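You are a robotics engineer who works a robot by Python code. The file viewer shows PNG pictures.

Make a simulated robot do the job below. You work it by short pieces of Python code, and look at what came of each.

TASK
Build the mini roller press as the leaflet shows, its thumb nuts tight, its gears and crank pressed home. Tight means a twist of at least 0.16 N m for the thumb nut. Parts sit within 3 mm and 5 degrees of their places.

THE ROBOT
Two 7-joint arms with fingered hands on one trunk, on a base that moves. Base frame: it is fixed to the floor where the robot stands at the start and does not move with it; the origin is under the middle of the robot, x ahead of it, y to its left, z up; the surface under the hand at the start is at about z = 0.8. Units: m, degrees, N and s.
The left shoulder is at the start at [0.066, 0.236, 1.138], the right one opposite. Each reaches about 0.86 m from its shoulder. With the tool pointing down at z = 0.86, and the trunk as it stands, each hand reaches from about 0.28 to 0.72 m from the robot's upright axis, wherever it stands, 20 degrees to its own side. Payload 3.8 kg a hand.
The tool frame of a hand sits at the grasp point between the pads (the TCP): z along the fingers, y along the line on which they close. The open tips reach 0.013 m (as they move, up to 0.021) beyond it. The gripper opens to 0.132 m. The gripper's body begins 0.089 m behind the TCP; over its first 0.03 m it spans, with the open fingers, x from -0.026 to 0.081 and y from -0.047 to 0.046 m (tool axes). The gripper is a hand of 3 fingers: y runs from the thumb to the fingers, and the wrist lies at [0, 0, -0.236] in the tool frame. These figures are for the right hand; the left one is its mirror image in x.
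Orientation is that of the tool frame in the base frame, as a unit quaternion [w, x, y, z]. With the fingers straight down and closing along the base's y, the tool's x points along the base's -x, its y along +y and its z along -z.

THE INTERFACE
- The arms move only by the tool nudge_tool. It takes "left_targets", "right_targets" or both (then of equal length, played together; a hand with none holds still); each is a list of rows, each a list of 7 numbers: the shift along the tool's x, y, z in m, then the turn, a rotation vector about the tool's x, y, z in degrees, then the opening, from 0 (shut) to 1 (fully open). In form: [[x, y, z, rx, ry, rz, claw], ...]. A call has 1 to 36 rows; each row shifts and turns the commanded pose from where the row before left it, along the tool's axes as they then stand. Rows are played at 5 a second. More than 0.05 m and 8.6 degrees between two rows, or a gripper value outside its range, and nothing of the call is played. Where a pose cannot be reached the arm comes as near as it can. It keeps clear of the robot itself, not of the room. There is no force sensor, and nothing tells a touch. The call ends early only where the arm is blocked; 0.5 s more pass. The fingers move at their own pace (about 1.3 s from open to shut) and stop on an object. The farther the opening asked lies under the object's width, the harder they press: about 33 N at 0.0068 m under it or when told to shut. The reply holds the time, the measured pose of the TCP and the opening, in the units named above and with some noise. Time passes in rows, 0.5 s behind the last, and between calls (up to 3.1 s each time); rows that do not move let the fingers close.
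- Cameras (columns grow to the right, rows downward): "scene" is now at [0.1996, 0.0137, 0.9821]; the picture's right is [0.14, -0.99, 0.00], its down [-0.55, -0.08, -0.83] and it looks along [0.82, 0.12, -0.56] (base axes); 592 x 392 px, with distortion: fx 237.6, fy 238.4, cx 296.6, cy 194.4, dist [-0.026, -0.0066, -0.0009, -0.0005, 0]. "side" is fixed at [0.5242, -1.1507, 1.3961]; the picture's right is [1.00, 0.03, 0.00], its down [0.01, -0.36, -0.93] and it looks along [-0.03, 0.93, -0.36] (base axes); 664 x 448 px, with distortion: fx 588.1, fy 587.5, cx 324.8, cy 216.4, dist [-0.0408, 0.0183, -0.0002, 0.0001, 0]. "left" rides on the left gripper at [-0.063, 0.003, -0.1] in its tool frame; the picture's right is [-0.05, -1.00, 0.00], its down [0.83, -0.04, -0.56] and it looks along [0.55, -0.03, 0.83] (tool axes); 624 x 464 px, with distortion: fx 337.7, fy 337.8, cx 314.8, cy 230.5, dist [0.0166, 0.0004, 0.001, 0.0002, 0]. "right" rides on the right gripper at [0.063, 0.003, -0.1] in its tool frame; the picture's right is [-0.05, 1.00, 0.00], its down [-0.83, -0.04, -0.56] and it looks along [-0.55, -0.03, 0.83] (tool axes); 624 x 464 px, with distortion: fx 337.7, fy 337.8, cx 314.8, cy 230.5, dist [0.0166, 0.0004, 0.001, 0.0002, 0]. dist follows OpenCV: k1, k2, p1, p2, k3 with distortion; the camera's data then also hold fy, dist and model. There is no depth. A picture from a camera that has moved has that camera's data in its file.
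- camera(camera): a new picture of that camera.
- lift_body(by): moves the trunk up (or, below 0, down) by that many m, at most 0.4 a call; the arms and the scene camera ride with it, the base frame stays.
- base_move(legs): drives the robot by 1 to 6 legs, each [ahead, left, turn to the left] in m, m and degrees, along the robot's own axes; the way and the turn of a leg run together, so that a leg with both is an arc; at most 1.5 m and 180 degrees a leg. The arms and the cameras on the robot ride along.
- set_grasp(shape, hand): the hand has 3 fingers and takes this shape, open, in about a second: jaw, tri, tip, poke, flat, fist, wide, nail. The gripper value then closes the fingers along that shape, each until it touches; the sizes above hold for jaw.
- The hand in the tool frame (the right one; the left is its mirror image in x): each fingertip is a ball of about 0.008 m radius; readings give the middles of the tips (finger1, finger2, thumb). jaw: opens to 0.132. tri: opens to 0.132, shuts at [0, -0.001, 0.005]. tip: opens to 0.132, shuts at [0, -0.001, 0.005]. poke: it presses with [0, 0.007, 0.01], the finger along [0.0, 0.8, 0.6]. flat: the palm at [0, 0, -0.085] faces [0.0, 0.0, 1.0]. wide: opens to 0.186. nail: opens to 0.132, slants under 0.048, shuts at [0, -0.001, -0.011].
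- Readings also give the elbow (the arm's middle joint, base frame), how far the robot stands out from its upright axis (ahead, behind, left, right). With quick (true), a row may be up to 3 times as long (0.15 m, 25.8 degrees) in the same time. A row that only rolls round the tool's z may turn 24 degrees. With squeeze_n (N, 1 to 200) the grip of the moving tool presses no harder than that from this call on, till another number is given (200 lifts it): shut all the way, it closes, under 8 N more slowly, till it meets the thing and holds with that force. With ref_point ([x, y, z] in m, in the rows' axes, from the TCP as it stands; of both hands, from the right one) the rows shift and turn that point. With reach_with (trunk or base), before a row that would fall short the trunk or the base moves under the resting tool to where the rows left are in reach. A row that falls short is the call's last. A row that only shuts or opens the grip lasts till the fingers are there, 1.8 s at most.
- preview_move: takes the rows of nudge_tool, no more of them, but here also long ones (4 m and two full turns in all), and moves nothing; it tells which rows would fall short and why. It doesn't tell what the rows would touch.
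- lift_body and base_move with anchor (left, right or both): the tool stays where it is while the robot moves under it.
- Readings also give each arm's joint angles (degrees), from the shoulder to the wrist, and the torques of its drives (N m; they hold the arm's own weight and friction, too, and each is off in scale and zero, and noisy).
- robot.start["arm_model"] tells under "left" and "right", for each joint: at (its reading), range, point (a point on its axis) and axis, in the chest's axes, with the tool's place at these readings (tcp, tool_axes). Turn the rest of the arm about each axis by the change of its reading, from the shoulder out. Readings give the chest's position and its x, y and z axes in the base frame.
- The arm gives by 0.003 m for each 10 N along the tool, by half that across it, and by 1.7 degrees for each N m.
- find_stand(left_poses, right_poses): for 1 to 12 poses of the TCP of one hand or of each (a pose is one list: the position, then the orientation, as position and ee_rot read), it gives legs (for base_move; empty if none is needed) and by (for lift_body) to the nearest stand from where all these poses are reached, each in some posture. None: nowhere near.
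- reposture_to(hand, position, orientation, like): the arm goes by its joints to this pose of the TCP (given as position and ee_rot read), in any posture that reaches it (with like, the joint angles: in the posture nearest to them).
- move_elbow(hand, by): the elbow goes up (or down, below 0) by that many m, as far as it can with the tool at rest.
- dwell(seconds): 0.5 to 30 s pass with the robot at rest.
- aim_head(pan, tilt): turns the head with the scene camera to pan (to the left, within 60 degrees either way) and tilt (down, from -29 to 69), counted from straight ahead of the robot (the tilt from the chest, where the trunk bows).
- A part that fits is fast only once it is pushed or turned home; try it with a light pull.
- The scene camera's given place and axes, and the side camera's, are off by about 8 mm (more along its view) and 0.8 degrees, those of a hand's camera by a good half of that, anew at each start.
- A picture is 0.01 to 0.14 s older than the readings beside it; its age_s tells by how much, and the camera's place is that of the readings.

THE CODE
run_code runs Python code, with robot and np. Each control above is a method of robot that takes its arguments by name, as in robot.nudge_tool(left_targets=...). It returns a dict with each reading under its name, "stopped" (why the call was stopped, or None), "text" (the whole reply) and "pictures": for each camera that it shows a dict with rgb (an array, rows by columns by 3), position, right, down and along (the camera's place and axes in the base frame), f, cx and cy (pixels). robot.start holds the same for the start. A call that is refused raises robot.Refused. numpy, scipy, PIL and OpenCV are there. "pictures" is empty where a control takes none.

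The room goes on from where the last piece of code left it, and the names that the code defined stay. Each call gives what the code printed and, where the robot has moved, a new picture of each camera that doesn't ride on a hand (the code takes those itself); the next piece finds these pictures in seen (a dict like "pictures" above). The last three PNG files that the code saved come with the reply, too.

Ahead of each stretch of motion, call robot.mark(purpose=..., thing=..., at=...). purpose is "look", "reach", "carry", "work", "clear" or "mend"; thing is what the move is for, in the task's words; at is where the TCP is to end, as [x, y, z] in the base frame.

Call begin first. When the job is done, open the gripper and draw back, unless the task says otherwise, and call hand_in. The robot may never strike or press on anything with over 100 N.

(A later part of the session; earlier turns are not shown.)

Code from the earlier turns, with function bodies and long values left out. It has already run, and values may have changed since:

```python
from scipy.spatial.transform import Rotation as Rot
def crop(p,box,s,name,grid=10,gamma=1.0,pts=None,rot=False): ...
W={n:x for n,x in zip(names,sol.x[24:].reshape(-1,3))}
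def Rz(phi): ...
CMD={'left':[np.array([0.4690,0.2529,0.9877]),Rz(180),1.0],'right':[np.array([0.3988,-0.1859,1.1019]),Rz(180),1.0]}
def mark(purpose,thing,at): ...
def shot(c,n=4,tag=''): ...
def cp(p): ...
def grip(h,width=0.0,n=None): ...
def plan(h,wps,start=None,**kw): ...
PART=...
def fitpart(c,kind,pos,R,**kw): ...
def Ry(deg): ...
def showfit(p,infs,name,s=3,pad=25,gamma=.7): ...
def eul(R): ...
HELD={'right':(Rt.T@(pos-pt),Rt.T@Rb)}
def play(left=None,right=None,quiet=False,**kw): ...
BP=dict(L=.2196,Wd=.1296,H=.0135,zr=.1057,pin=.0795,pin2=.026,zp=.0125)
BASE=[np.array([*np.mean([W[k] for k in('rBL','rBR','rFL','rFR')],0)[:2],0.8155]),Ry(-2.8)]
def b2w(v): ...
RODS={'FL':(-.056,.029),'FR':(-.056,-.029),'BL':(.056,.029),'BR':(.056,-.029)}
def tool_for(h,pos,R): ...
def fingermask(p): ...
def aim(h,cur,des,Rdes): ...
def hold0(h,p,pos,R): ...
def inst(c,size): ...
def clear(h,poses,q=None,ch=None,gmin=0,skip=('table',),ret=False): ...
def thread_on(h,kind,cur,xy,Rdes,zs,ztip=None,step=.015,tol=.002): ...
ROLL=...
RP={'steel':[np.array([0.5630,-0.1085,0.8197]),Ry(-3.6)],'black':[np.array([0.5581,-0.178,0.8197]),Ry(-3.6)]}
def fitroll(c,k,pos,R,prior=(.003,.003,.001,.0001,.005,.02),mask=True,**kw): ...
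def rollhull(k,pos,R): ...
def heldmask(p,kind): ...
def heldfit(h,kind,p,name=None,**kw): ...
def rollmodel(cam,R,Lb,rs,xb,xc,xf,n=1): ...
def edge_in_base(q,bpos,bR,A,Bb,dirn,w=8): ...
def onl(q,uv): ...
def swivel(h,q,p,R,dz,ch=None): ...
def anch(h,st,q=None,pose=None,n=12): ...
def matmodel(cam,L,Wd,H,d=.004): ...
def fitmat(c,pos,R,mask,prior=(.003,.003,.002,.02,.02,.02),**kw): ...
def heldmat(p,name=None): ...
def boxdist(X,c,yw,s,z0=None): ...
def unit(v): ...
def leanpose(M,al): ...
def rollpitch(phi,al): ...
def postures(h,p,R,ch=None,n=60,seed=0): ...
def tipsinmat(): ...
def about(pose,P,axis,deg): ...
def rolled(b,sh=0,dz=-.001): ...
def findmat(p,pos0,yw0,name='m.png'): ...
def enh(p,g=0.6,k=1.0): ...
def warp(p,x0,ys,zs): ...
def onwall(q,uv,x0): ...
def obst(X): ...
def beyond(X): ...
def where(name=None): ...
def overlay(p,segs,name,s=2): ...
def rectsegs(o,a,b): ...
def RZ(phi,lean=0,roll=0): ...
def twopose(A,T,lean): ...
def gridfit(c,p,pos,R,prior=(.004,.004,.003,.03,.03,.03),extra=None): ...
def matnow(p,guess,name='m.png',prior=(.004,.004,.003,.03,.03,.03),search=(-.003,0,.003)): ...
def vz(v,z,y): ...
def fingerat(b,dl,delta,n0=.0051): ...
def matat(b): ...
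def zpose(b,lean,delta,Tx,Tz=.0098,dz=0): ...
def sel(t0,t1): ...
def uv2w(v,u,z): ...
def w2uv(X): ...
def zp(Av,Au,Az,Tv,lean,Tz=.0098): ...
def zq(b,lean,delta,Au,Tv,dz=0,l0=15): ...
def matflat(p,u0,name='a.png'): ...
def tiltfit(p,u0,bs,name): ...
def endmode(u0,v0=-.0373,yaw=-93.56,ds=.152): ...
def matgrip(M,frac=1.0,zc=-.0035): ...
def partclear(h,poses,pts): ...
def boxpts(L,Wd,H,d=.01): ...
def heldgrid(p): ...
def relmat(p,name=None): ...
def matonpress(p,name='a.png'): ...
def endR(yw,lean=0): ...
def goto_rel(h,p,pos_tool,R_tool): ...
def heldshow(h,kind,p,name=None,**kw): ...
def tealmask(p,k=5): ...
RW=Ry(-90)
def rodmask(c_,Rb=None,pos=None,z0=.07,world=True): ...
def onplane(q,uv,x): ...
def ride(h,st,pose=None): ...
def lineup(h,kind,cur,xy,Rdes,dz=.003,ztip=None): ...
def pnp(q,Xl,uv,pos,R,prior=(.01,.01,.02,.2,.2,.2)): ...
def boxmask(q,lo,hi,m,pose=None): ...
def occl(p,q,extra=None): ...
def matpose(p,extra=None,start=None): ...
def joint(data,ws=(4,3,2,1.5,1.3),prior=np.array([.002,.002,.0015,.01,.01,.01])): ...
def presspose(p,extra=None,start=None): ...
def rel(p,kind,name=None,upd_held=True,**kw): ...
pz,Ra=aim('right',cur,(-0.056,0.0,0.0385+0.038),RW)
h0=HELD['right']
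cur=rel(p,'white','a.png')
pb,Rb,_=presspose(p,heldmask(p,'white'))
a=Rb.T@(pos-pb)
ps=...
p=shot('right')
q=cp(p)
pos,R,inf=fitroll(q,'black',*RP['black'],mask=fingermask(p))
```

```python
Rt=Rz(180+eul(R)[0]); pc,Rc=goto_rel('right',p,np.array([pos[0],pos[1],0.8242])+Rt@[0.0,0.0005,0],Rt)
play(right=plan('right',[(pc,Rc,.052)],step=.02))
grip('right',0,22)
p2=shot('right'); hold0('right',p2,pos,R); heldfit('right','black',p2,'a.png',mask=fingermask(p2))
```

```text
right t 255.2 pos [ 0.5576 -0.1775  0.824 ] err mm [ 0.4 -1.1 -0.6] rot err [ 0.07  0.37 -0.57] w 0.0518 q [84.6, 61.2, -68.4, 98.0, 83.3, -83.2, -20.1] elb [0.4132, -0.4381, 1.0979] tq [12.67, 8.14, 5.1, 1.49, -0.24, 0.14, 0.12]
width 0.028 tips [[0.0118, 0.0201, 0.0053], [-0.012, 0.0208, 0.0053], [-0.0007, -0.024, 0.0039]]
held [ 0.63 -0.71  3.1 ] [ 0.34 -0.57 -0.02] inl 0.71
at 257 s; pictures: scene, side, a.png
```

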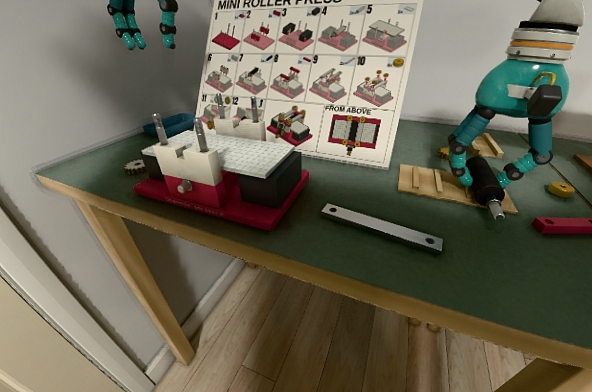

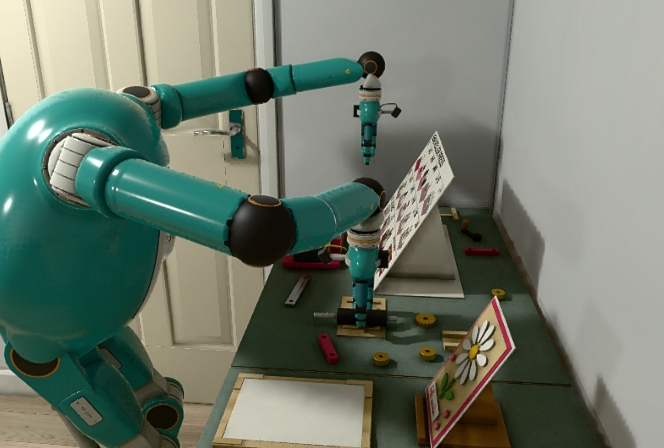

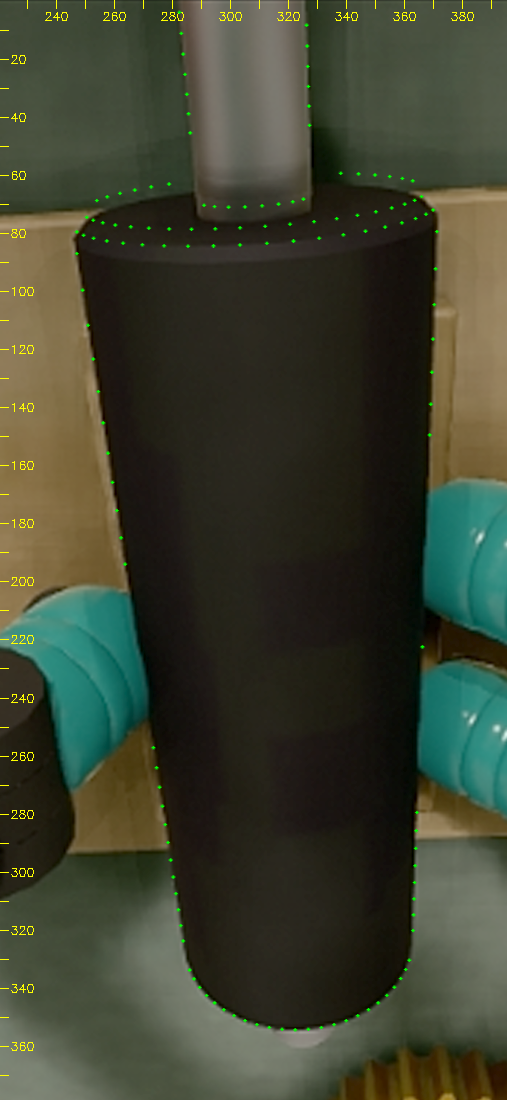

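```python
HELD['right']=(HELD['right'][0]+[-.0012,0,0],HELD['right'][1]); heldfit('right','black',p2,'b.png',mask=fingermask(p2))
pt,Rt=tool_for('right',b2w(np.array([0,0,.098])),BASE[1])
mark('carry','black roller',pt-[0,0,.0325])
c0=CMD['right'][0]
ps=plan('right',[(c0+[0,0,.04],None,None),((0.49,-0.04,0.945),Rt,None),(pt+[0,-.01,.042],Rt,None),(pt,Rt,None)],step=.035,blend=.025)
clear('right',ps); RPTS=np.vstack(rollhull('black',np.zeros(3),np.eye(3))); RPTS=np.vstack([RPTS,[(x,y,z) for x in np.arange(-.09,.067,.004) for y,z in((0,-.005),(.005,0),(-.005,0))]]); partclear('right',ps,RPTS)
```

```text
held [-0.44 -0.73  3.49] [ 0.32 -0.07 -0.02] inl 0.94
right n 16 ikerr 0.0001 q end [112.   8. -70.  62.  88. -92.   0.] elbow [ 0.405 -0.117  1.142] {'hand-rods': (30, 15)}
  part {'table': (21, 0), 'rods': (10, 14)}
at 257 s; pictures: b.png
```

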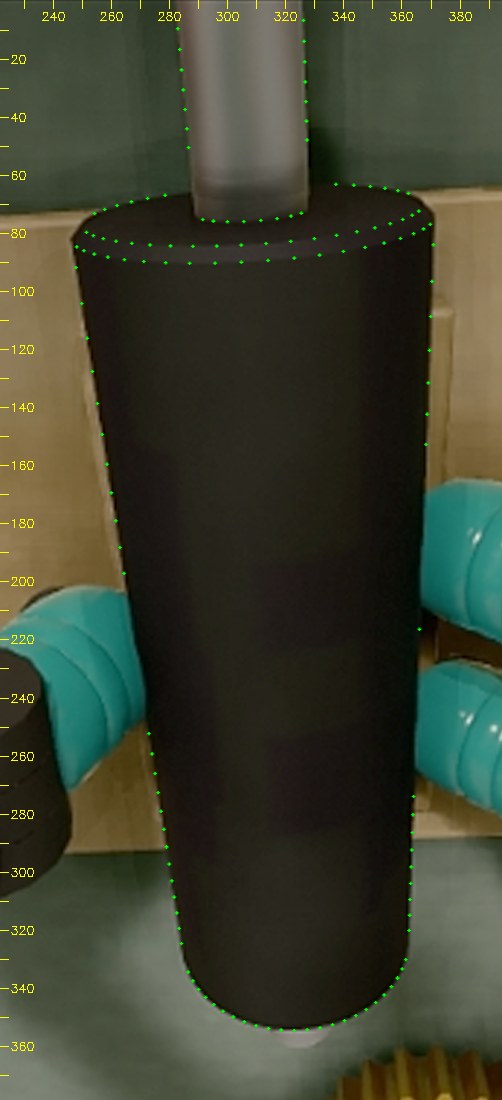

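```python
play(right=ps)
p=shot('right'); cur=rel(p,'black','a.png')
```

```text
right t 260.3 pos [0.451  0.1775 0.9197] err mm [ 1.9 -1.7  2. ] rot err [-0.02  0.05 -0.47] w 0.0279 q [111.9, 8.1, -70.2, 61.3, 87.7, -92.5, 0.3] elb [0.4044, -0.1194, 1.1415] tq [15.37, 7.93, 5.2, 1.43, -0.24, 0.09, 0.11]
held [-0.56 -0.5   3.57] [ 0.43 -0.17 -0.02] inl 0.94
base [0.4495 0.1784 0.8169] [-2.82 -0.37 -0.07] med 0.22 n 290 | part top [ 2.44 -0.63 98.  ] bottom [ 2.44 -0.63 98.  ] [-0.11  0.23  0.13]
at 260 s; pictures: scene, side, a.png
```

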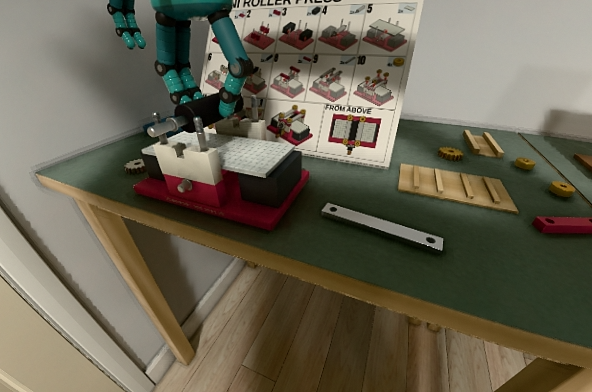

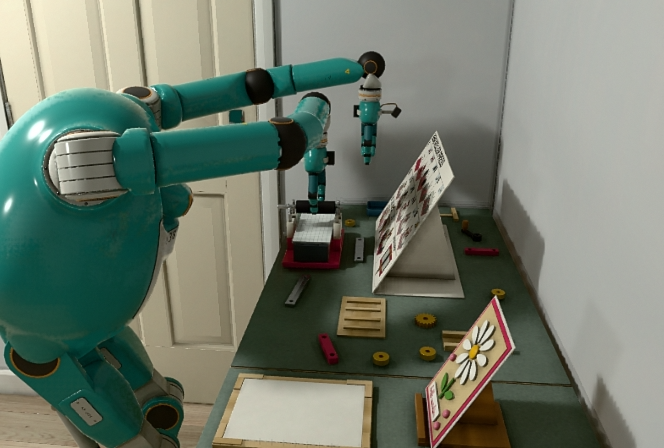

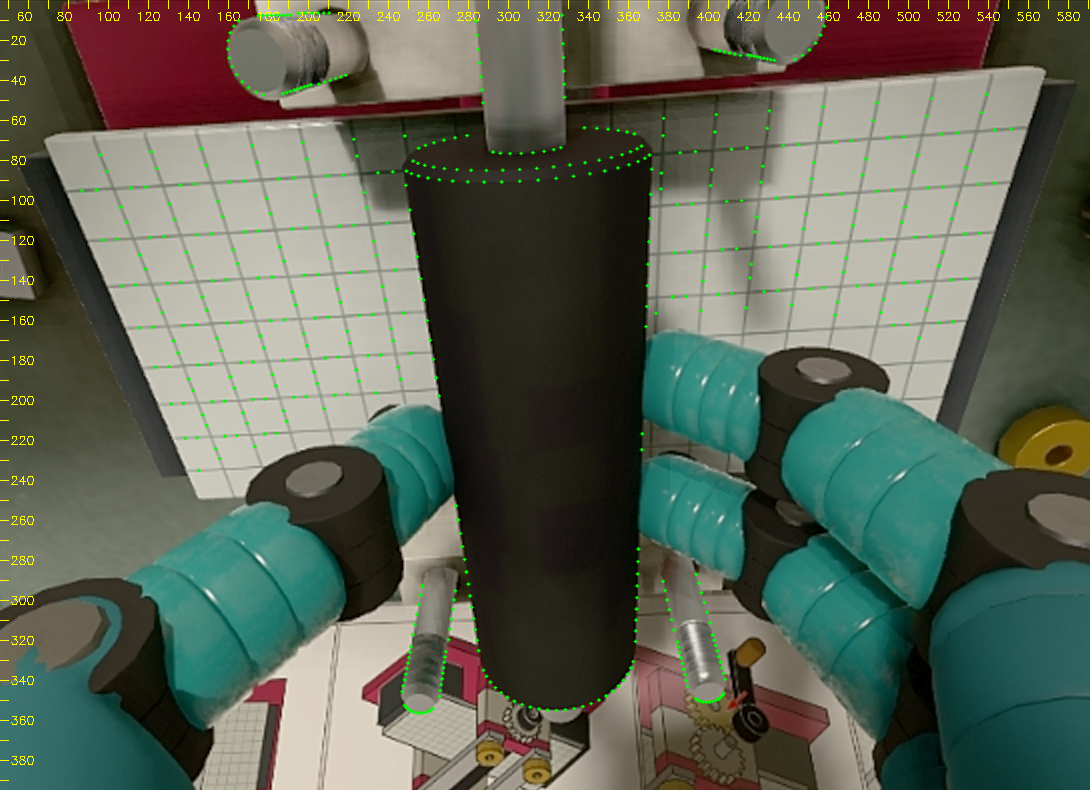

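```python
I3=np.eye(3)
pa,Ra=aim('right',cur,(-.0002,0,.0885),I3); play(right=plan('right',[(pa,Ra)],step=.006))
p=shot('right'); cur=rel(p,'black','a.png')
if abs(cur[0][0]+.0002)<.0009 and abs(cur[0][1])<.0012:
    pa,Ra=aim('right',cur,(-.0002,0,.078),I3); h0=HELD['right']; play(right=plan('right',[(pa,Ra)],step=.004))
    p=shot('right'); cur=rel(p,'black','a.png'); print('slip',(HELD['right'][0]-h0[0])*1000)
```

```text
right t 261.4 pos [0.4487 0.1788 0.9086] err mm [ 2.2 -1.1  0.4] rot err [ 0.24  0.27 -0.57] w 0.0279 q [111.0, 7.8, -70.6, 61.6, 87.0, -91.8, 0.7] elb [0.4071, -0.1209, 1.1361] tq [15.68, 6.54, 4.95, 1.77, -0.24, 0.11, 0.11]
held [-0.55 -0.5   3.55] [ 0.45 -0.15 -0.02] inl 0.93
base [0.4499 0.1782 0.8163] [-2.82 -0.22 -0.06] med 0.24 n 269 | part top [ 0.43 -0.08 88.16] bottom [ 0.43 -0.08 88.16] [-0.08  0.11  0.26]
right t 262.7 pos [0.4501 0.1792 0.8986] err mm [ 4.1 -0.8  0.6] rot err [ 0.16  0.15 -0.19] w 0.0279 q [110.4, 7.2, -71.3, 61.1, 86.3, -91.4, 0.0] elb [0.4046, -0.1157, 1.1325] tq [15.41, 6.36, 4.99, 1.02, -0.28, 0.05, 0.07]
held [-0.52 -0.49  3.52] [ 0.45 -0.09 -0.02] inl 0.93
base [0.4495 0.1797 0.8167] [-2.79 -0.28  0.05] med 0.24 n 266 | part top [ 0.68 -0.21 78.87] bottom [ 0.68 -0.21 78.87] [ 0.42  0.08 -0.28]
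slip [ 0.0373  0.007  -0.0339]
at 263 s; pictures: scene, side, a.png
```

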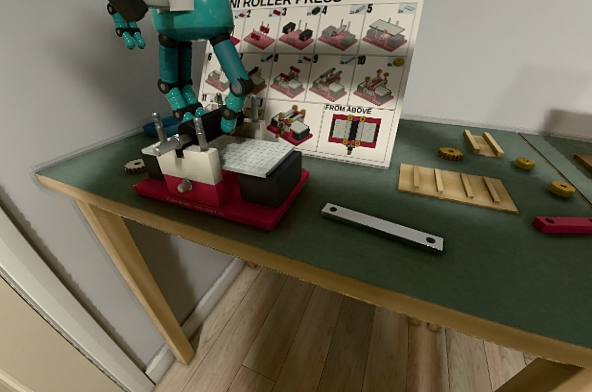

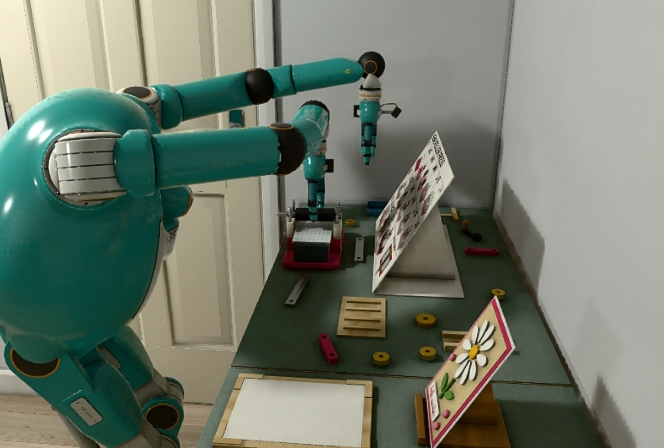

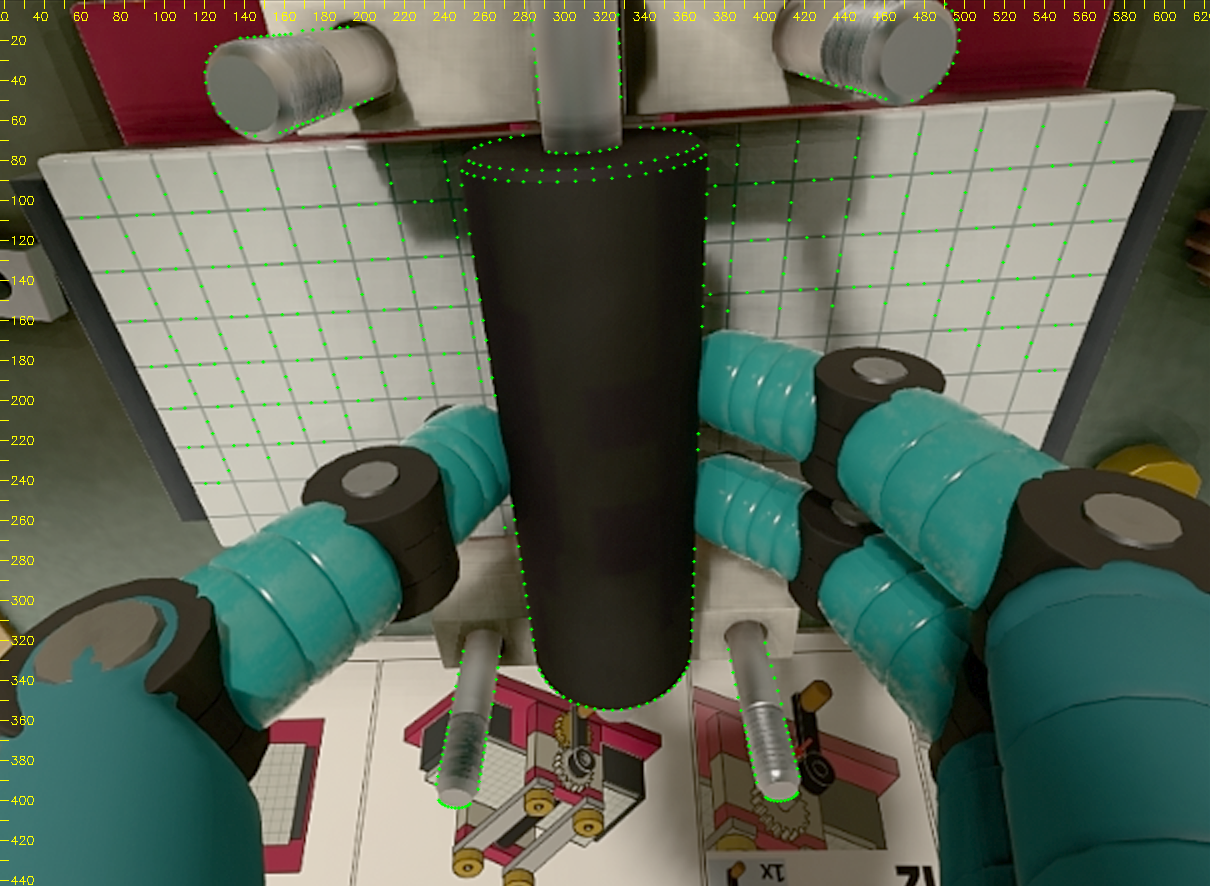

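```python
pa,Ra=aim('right',cur,(-.0007,0,.0775),I3); h0=HELD['right']; g=CMD['right'][2]
play(right=[(pa,Ra,g)]+plan('right',[(pa+[0,0,-.0115],Ra)],step=.004,start=(pa,Ra,g)))
p=shot('right'); cur=rel(p,'black','a.png'); print('slip',(HELD['right'][0]-h0[0])*1000)
s=shot('scene',8); crop(s,(130,100,250,210),8,'c.png',gamma=.7)
```

```text
right t 264.1 pos [0.4474 0.1795 0.887 ] err mm [ 2.8 -0.8  1.9] rot err [-0.22  0.35 -0.23] w 0.0279 q [109.2, 6.8, -71.8, 61.3, 85.4, -90.5, 0.8] elb [0.4047, -0.1147, 1.1226] tq [14.95, 5.68, 4.98, 1.72, -0.25, 0.08, 0.07]
held [-0.39 -0.47  3.28] [ 0.47  0.1  -0.01] inl 0.74
base [0.4498 0.1795 0.8161] [-2.79 -0.19 -0.01] med 0.17 n 225 | part top [-1.73 -0.14 65.99] bottom [-1.73 -0.14 65.99] [-0.06  0.19 -0.25]
slip [ 0.1236  0.0212 -0.24  ]
at 265 s; pictures: scene, side, a.png, c.png
```

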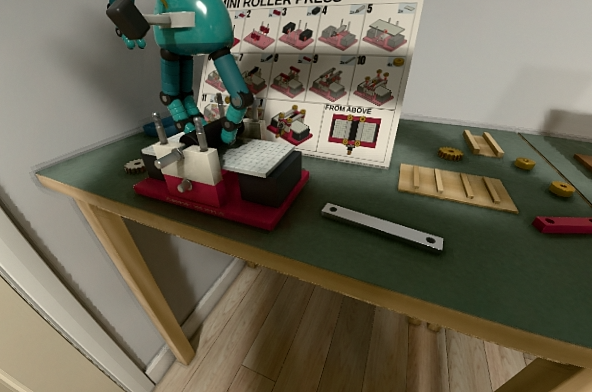

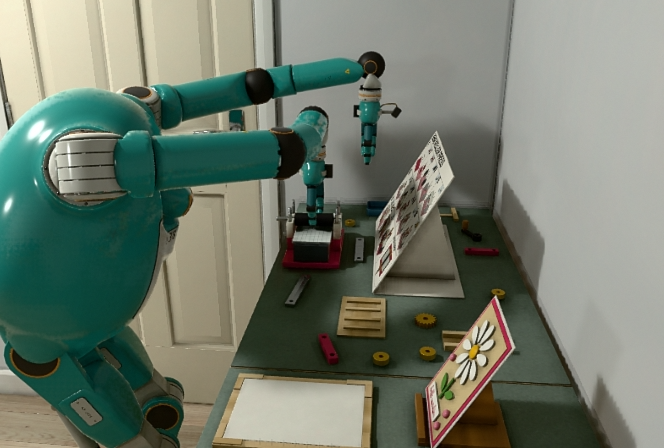

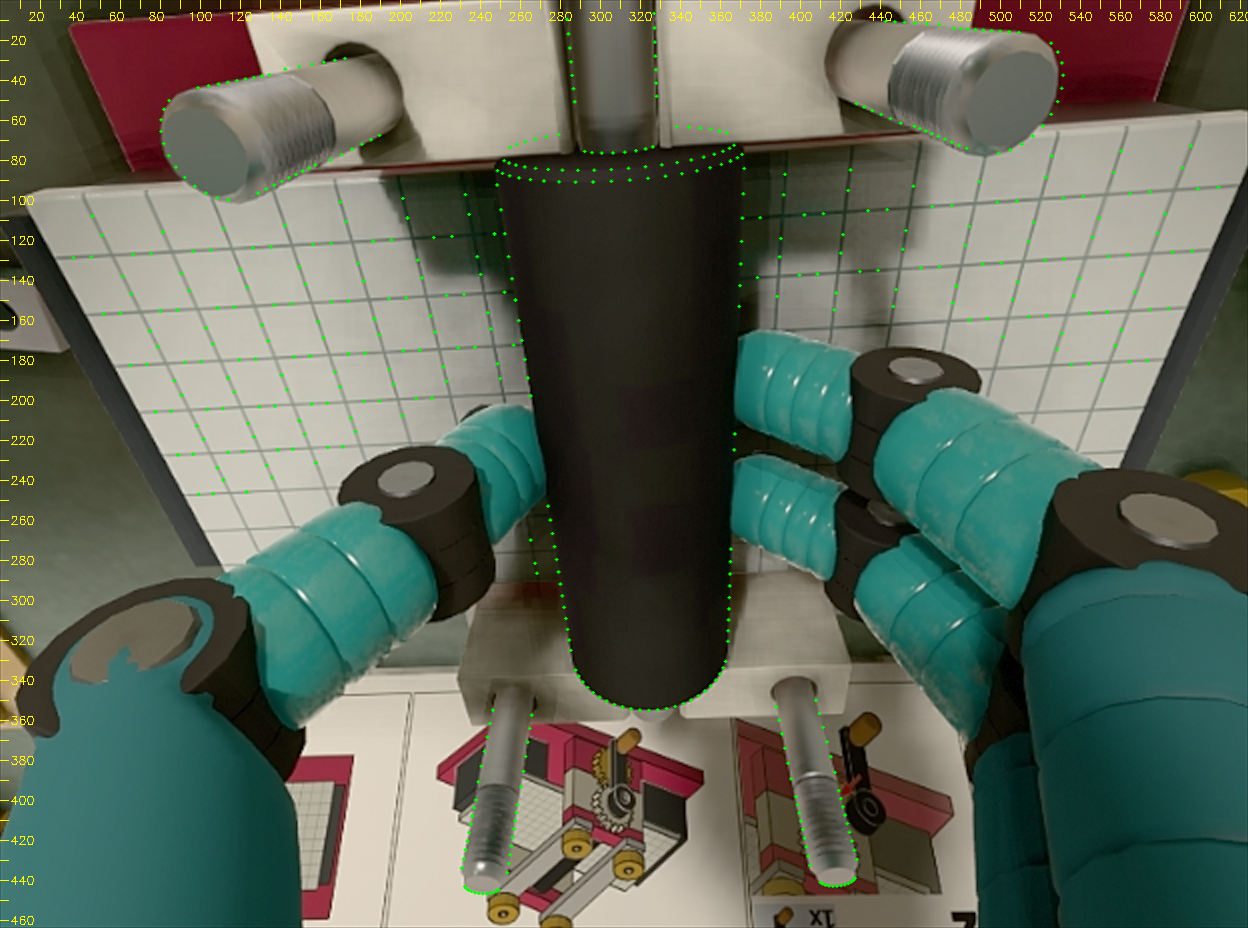

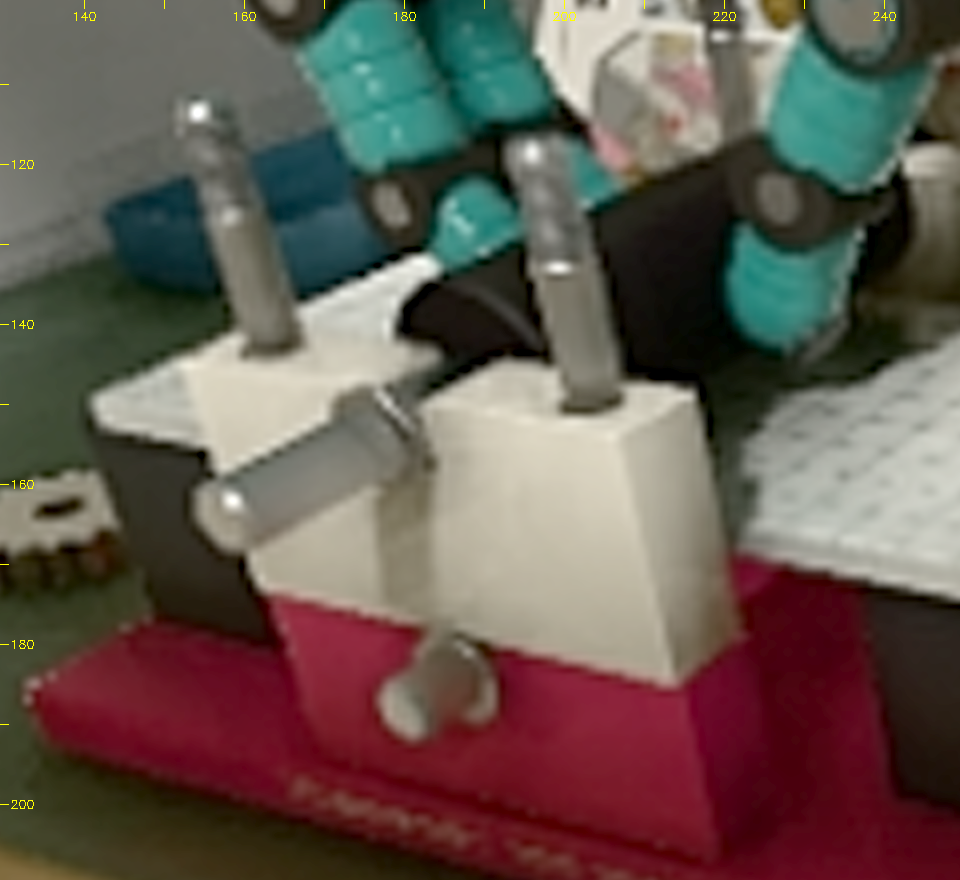

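```python
mark('clear','black roller',CMD['right'][0]+[0,0,.07])
grip('right',0.048,22)
p=shot('right'); q=cp(p); pb,Rb,_=presspose(p,heldmask(p,'black'))
pos,R,inf=fitroll(q,'black',pb+Rb@[-.001,0,.0652],Rb,mask=fingermask(p)); print(np.round(Rb.T@(pos-pb)*1000,2),eul(Rb.T@R),inf['inl']); showfit(q,[inf],'a.png',2,pad=70)
inst((0,0,0.0652),(0.096,0.032,0.032))
k1=(W['k1L']+W['k1R'])/2; d=W['k1R']-W['k1L']; ky=np.degrees(np.arctan2(d[1],d[0])); print(k1,ky)
c0=CMD['right'][0]
ps=plan('right',[(c0+[0,0,.072],None,None),((0.47,-0.02,0.945),Rz(-150),None),(k1+[0,.015,.06],Rz(ky),0.036),(k1+[0,0,.04],Rz(ky),None)],step=.04,blend=.025)
clear('right',ps)
```

```text
width 0.0476 tips [[0.0121, 0.0314, 0.0049], [-0.0115, 0.0319, 0.0052], [0.0005, -0.0335, 0.0041]]
[-1.5  -0.2  64.56] [-0.08  0.32 -0.02] 0.7861635220125787
[ 0.4963 -0.2644  0.8124] -74.0909491079324
right n 19 ikerr 0.0002 q end [  78.   80.  -63.  117.   87.  -82. -130.] elbow [ 0.35  -0.522  1.134] {'hand-rods': (28, 0)}
at 266 s; pictures: scene, side, a.png
```

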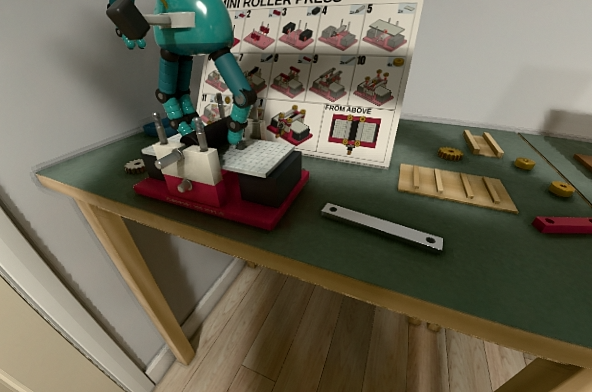

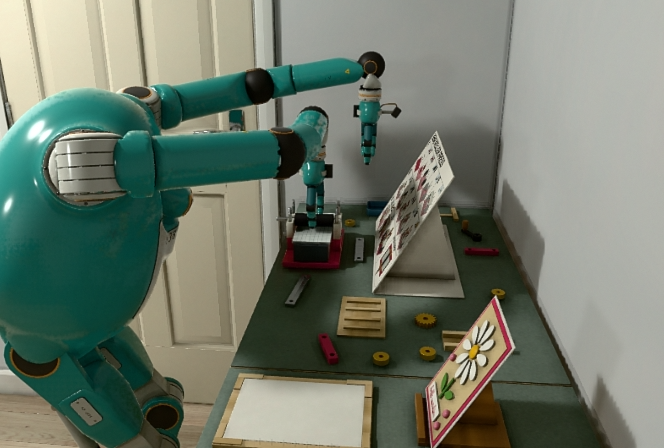

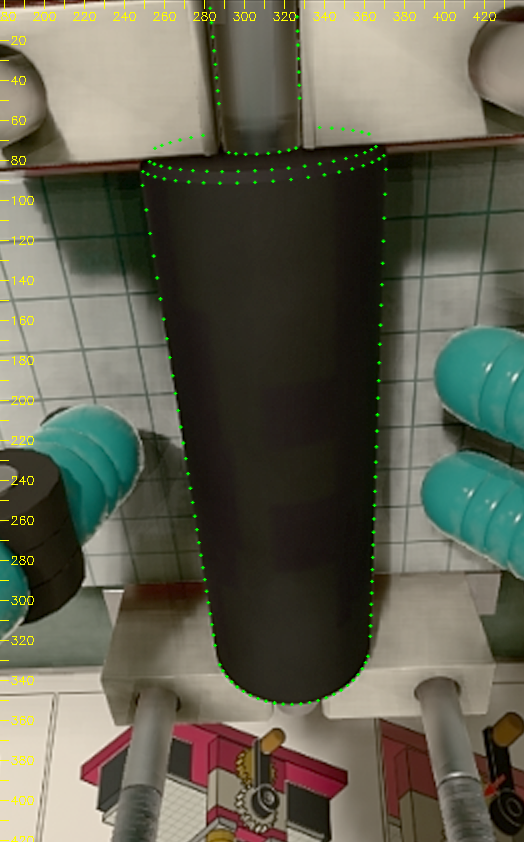

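```python
mark('reach','red cap',k1+[0,0,.004])
play(right=ps)
p=shot('right'); q=cp(p)
pos,R,inf=fitpart(q,'cap',k1,Ry(ky),mask=tealmask(p),prior=(.004,.004,.002,.003,.003,.05)); print(pos,eul(R),inf['inl']); showfit(q,[inf],'a.png',3,pad=70)
```

```text
right t 270.4 pos [ 0.4959 -0.2668  0.8519] err mm [-0.4 -2.4 -0.5] rot err [ 0.05  0.25 -0.54] w 0.0354 q [78.3, 80.9, -64.2, 117.3, 87.1, -81.0, -129.4] elb [0.3527, -0.5226, 1.1376] tq [10.2, 9.47, 4.84, 1.22, -0.3, 0.01, 0.1]
[ 0.4972 -0.2646  0.8128] [-74.08  -0.01  -0.  ] 0.9753086419753086
at 270 s; pictures: scene, side, a.png
```

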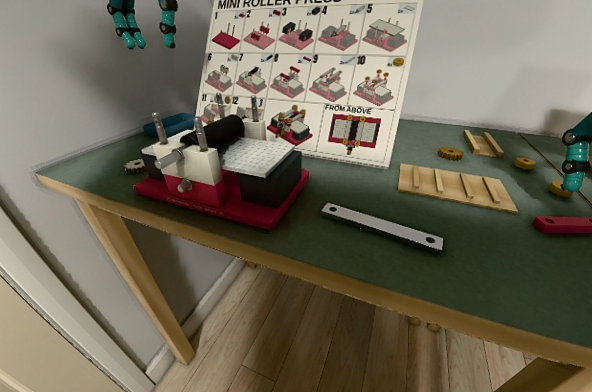

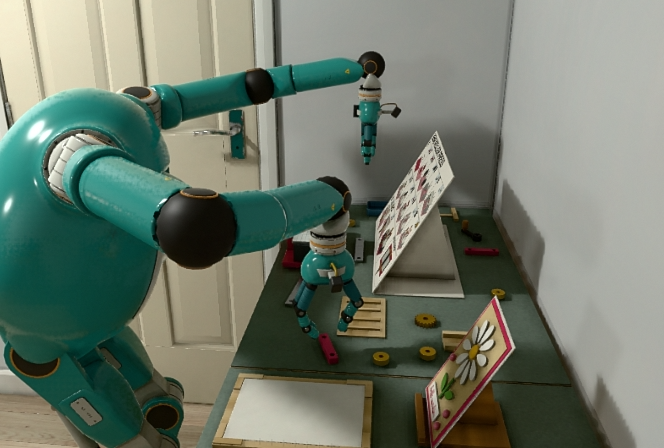

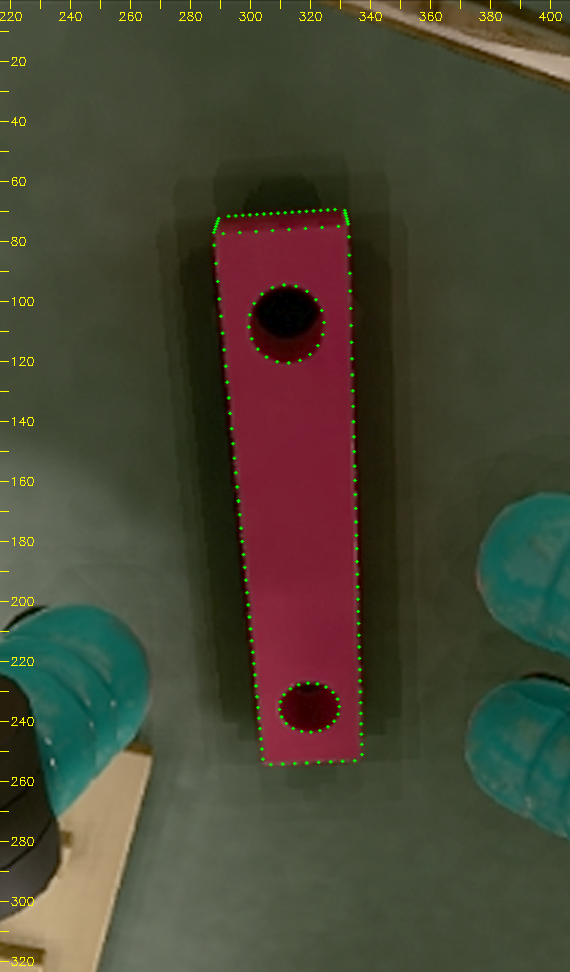

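```python
Rt=Rz(eul(R)[0]); pc,Rc=goto_rel('right',p,pos+[0,0,.0039]+Rt@[0,0.0005,0],Rt)
play(right=plan('right',[(pc,Rc,.028)],step=.016))
p2=shot('right'); hold0('right',p2,pos,R); heldshow('right','cap',p2,None,mask=tealmask(p2))
dz=HELD['right'][0][2]-.0039; print('dz',dz)
if abs(dz)<.0009:
    grip('right',0,12)
    p2=shot('right'); heldshow('right','cap',p2,'a.png',mask=tealmask(p2))
```

```text
right t 271.7 pos [ 0.495  -0.2657  0.8153] err mm [-1.6 -1.6 -1.3] rot err [ 0.02  0.42 -0.54] w 0.0281 q [75.0, 78.6, -65.9, 115.8, 82.9, -77.9, -129.6] elb [0.3537, -0.5211, 1.1205] tq [9.74, 9.5, 4.72, 1.55, -0.25, 0.1, 0.1]
held [-0.09 -0.6   4.16] world [-74.1   -0.11  -0.36] inl 0.98 tips in part [[12.2, -21.9, -0.9], [-12.6, -22.0, -0.8], [-0.3, 21.4, 0.0]]
dz 0.00026002736489040557
width 0.0133 tips [[0.0114, 0.014, 0.0047], [-0.0116, 0.0133, 0.0046], [-0.0002, -0.0147, 0.0024]]
held [ 0.08 -0.59  4.19] world [-75.25  -0.04   0.35] inl 0.93 tips in part [[11.6, -14.4, -0.4], [-11.4, -14.1, -0.3], [-0.6, 14.1, 1.7]]
at 273 s; pictures: scene, side, a.png
```

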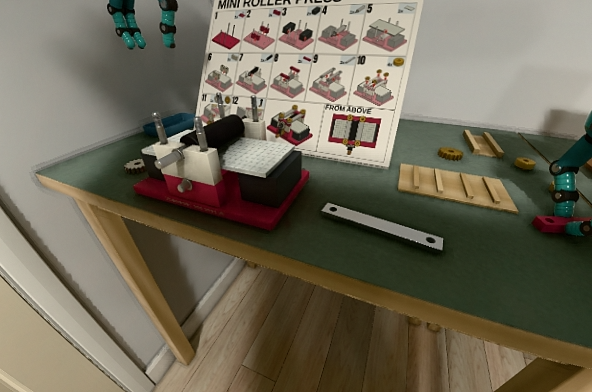

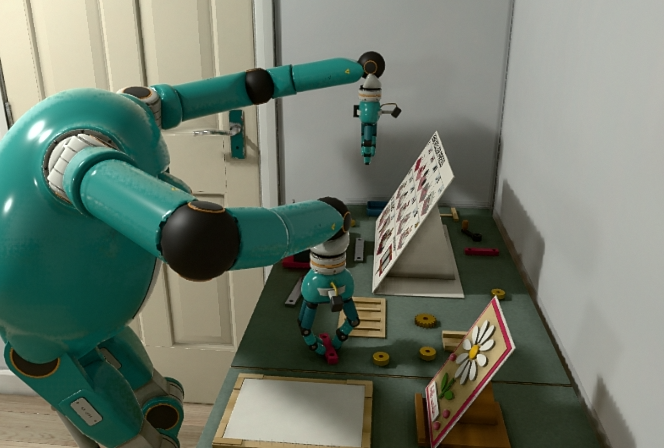

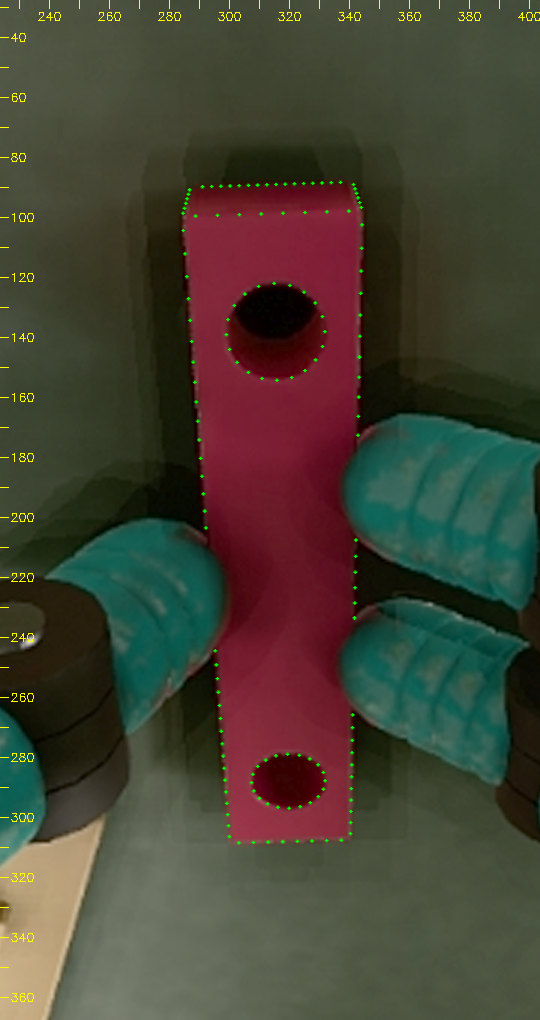

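```python
r=robot.camera(camera='right'); print(r.keys())
def tipsavg(h,n=6):
    T=[robot.camera(camera=h).get(h+'_fingertips') for _ in range(n)]
    return None if T[0] is None else np.mean(T,0)
T=tipsavg('right'); print(T)
```

```text
dict_keys(['stopped', 'text', 'taken', 'pictures'])
None
at 273 s; pictures: none, as the robot has not moved
```

```python
top=b2w(np.array([0.056,0,BP['zr']+0.012+0.008]))
pt,Rt=tool_for('right',top,BASE[1]@RW)
mark('carry','red cap',tool_for('right',b2w(np.array([0.056,0,.0825])),BASE[1]@RW)[0])
h0=HELD['right']; c0=CMD['right'][0].copy()
play(right=plan('right',[(c0+[0,0,.014],None,None)],step=.007))
p=shot('right'); inf=heldshow('right','cap',p,'a.png',mask=tealmask(p)); sl=np.linalg.norm(HELD['right'][0]-h0[0]); print('slip',sl)
if sl<.0007 and inf['inl']>.7:
    pt,Rt=tool_for('right',top,BASE[1]@RW)
    ps=plan('right',[(c0+[0,0.02,.05],None,None),((0.50,0.03,0.948),Rt,None),(pt+[-.002,-.02,.006],Rt,None),(pt+[-.002,0.001,0],Rt,None)],step=.04)
    clear('right',ps); partclear('right',ps,boxpts(.0796,.016,.012))
    play(right=ps); p=shot('right'); cur=rel(p,'cap','a.png')
```

```text
right t 274.2 pos [ 0.4965 -0.2653  0.8313] err mm [-0.1 -1.2  0.7] rot err [-0.05  0.33 -0.54] w 0.0133 q [76.1, 79.4, -64.9, 116.5, 84.4, -79.2, -129.6] elb [0.35, -0.5204, 1.1248] tq [10.59, 10.37, 5.24, 1.64, -0.15, -0.02, 0.04]
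held [ 0.08 -0.37  4.23] world [-75.45   0.02   0.24] inl 0.94 tips in part [[11.6, -14.1, -0.4], [-11.4, -13.9, -0.2], [-0.6, 14.3, 1.7]]
slip 0.00022682396117142803
right n 14 ikerr 0.0000 q end [ 116.    5.  -68.   44.   88.  -95. -105.] elbow [ 0.393 -0.1    1.157] {'hand-rods': (13, 12)}
  part {'table': (30, 0), 'rods': (6, 13)}
right t 277.4 pos [0.5064 0.1759 0.9455] err mm [ 3.3 -1.  -0.1] rot err [ 0.06  0.18 -0.29] w 0.0138 q [115.1, 5.5, -67.2, 44.3, 87.4, -95.2, -105.0] elb [0.3941, -0.1016, 1.1573] tq [14.92, 7.82, 3.29, 1.61, -0.31, 0.16, 0.06]
held [-0.16 -0.64  4.7 ] [-0.77 -0.63 -1.21] inl 0.81
base [0.4486 0.1786 0.8172] [-2.64  0.14  0.05] med 0.21 n 144 | part top [ 56.76  -0.24 124.98] bottom [ 56.38  -0.35 112.98] [-89.6   -0.51  -1.81]
at 277 s; pictures: scene, side, a.png
```

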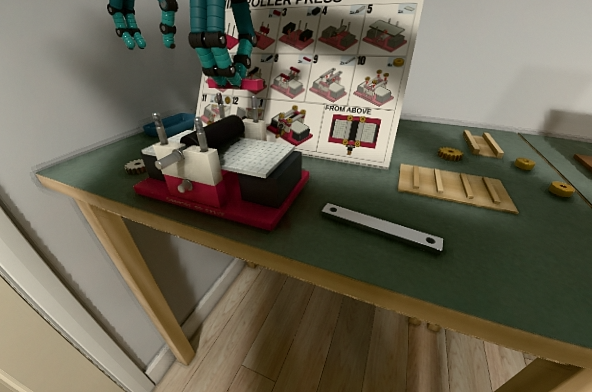

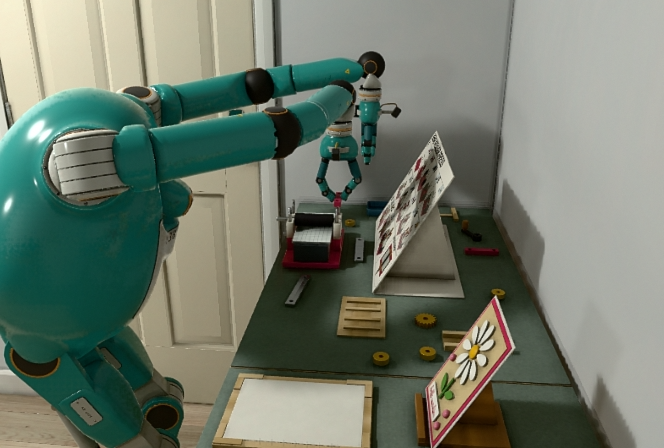

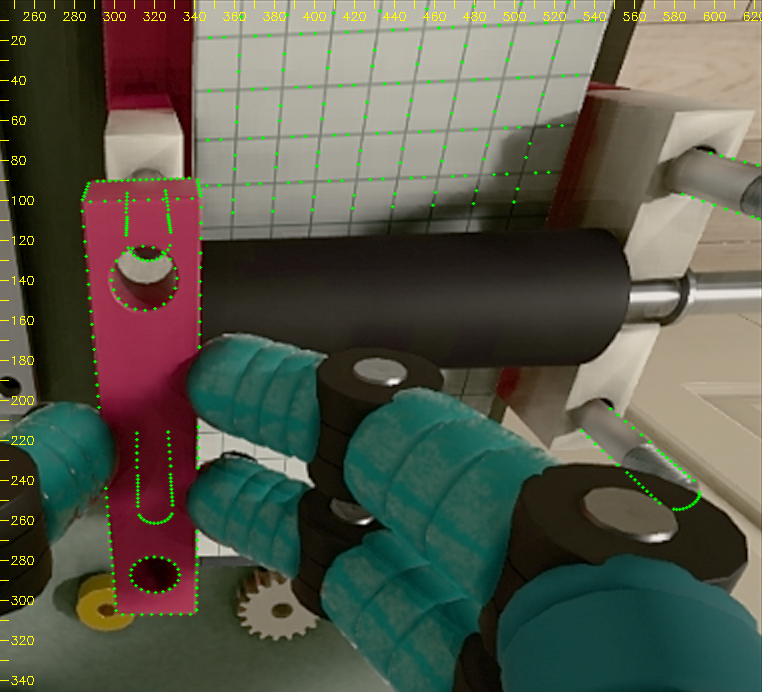

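```python
cur,ok=thread_on('right','cap',cur,(0.056,0),RW,[0.0935]); print(ok)
```

```text
right t 279.2 pos [0.5049 0.1753 0.9269] err mm [ 3.  -1.9  0.8] rot err [ 0.26  0.22 -0.37] w 0.0138 q [112.8, 6.4, -68.3, 48.7, 85.2, -92.7, -101.9] elb [0.3992, -0.1082, 1.1439] tq [14.74, 7.08, 3.61, 1.12, -0.31, 0.11, 0.02]
held [-0.15 -0.64  4.68] [-0.81 -0.7  -1.32] inl 0.87
base [0.449  0.1781 0.8163] [-2.76  0.21 -0.03] med 0.24 n 141 | part top [ 55.79   0.44 105.86] bottom [55.78  0.47 93.86] [-89.97   0.13  -0.04]
True
at 279 s; pictures: scene, side, a.png
```

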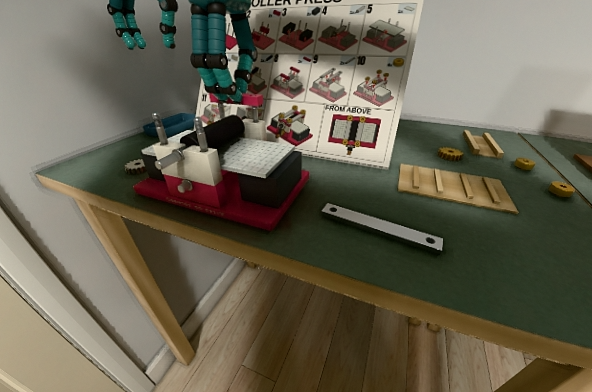

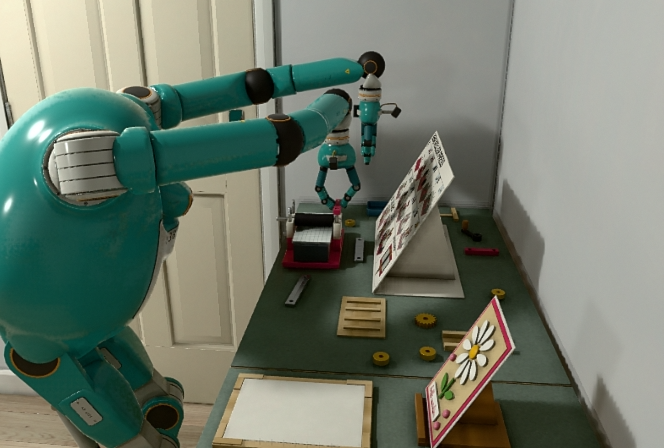

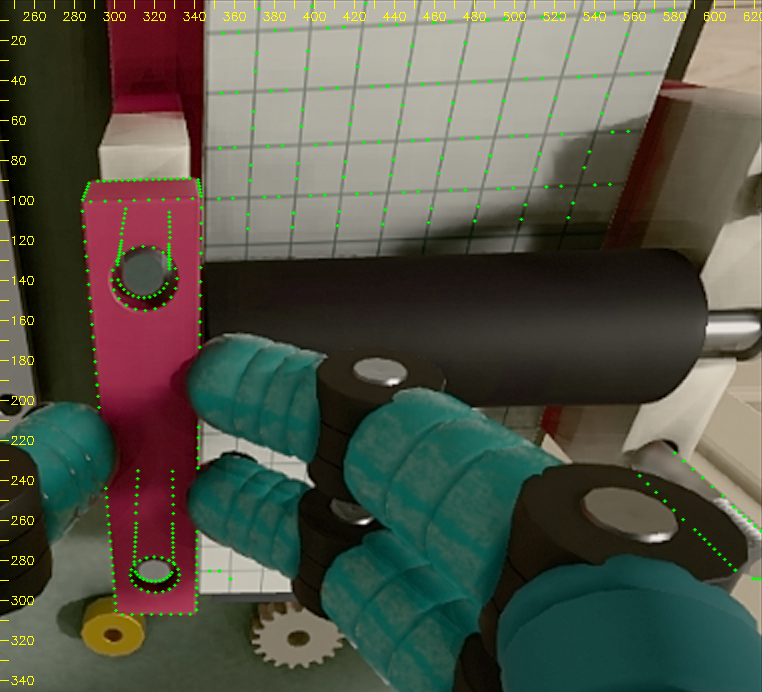

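```python
def descend(h,kind,cur,xy,Rdes,zs,step=.004,tol=.0018):
    H=PART[kind]['H']; g=CMD[h][2]
    pz,Ra=aim(h,cur,(*xy,H),Rdes)
    for i,z in enumerate(zs):
        h0=[np.copy(v) for v in HELD[h]]
        ps=plan(h,[(pz+[0,0,z],Ra)],step=step)
        if i==0: ps=[(np.r_[pz[:2],a[0][2]],Ra,g) for a in ps]
        play(**{h:ps}); p=shot(h); cur=rel(p,kind,'a.png')
        sl=np.linalg.norm(HELD[h][0]-h0[0]); an=np.degrees(Rot.from_matrix(HELD[h][1]@h0[1].T).magnitude())
        if abs(cur[0][2]-z-H)>tol or sl>.0015 or an>2.5: print('DID NOT FOLLOW',sl,an); return cur,False
    return cur,True
cur,ok=descend('right','cap',cur,(.056,0.0001),RW,[.0855,.0765]); print(ok)
```

```text
right t 280.3 pos [0.5047 0.1763 0.9197] err mm [ 2.9 -0.6  1.9] rot err [ 0.38  0.25 -0.18] w 0.0138 q [112.1, 6.2, -68.5, 48.8, 84.7, -92.1, -101.9] elb [0.4003, -0.107, 1.1403] tq [15.24, 6.57, 3.55, 1.38, -0.26, 0.08, 0.07]
held [-0.12 -0.55  4.24] [-0.58 -1.27 -1.64] inl 0.68
base [0.4505 0.1784 0.8169] [-2.85  0.07 -0.02] med 0.17 n 146 | part top [55.94  0.24 97.98] bottom [55.85  0.16 85.99] [-89.73  -0.4   -0.44]
right t 281.5 pos [0.5053 0.1765 0.9096] err mm [ 3.5 -0.4  0.8] rot err [ 0.39  0.25 -0.34] w 0.0138 q [111.2, 5.9, -68.9, 48.6, 84.1, -91.4, -102.0] elb [0.3983, -0.1108, 1.135] tq [15.01, 6.27, 3.77, 1.32, -0.3, 0.02, 0.1]
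held [ 0.08 -0.51  3.61] [-0.43  0.07 -2.26] inl 0.66
base [0.4499 0.1788 0.8168] [-2.79 -0.32 -0.23] med 0.17 n 148 | part top [56.32  0.2  89.17] bottom [56.03  0.44 77.18] [-89.58   1.12  -1.34]
True
at 282 s; pictures: scene, side, a.png
```

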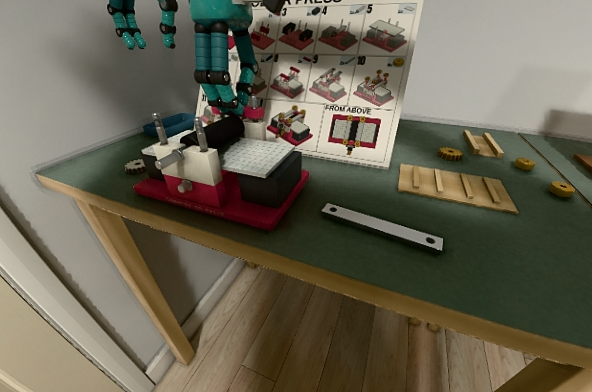

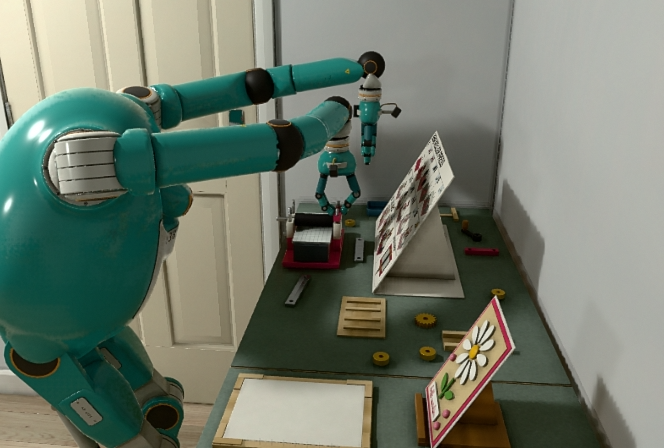

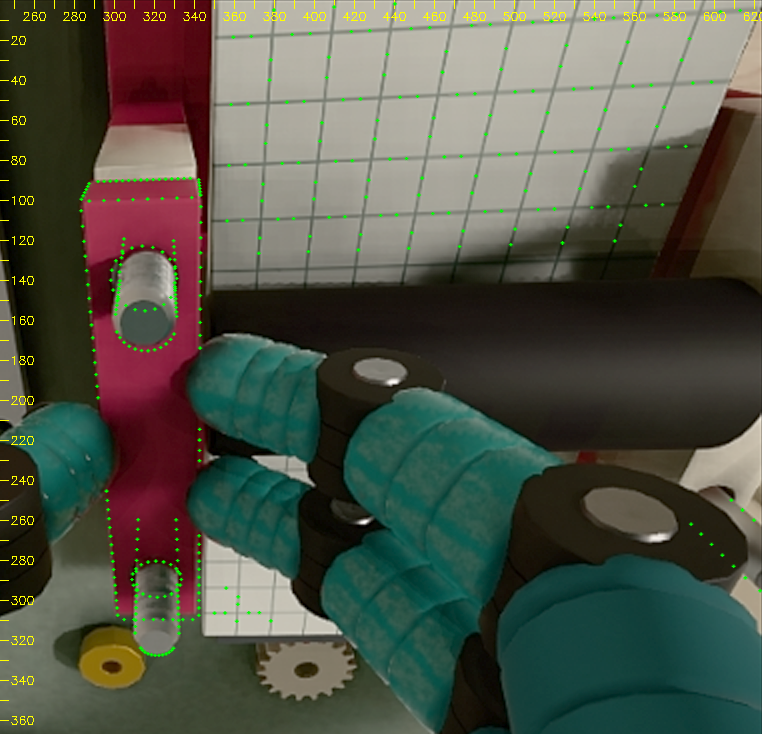

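```python
mark('clear','red cap',CMD['right'][0]+[0,0,.05])
grip('right',0.028,12)
p=shot('right'); q=cp(p); pb,Rb,_=presspose(p,heldmask(p,'cap'))
m=tealmask(p)
for c in RODS.values(): m=boxmask(q,[c[0]-.003,c[1]-.003,.086],[c[0]+.003,c[1]+.003,.105],m,(pb,Rb))
pos,R,inf=fitpart(q,'cap',pb+Rb@np.array([.056,0,.0825]),Rb@RW,mask=m); a=Rb.T@(pos-pb); print(np.round(a*1000,2),eul(Rb.T@R),inf['inl']); showfit(q,[inf],'a.png',3,pad=70)
```

```text
width 0.0281 tips [[0.0112, 0.0215, 0.0054], [-0.0121, 0.0221, 0.0052], [0.0004, -0.0233, 0.0033]]
[55.38  0.37 81.58] [-89.02   0.4   -0.42] 0.8
at 283 s; pictures: scene, side, a.png
```

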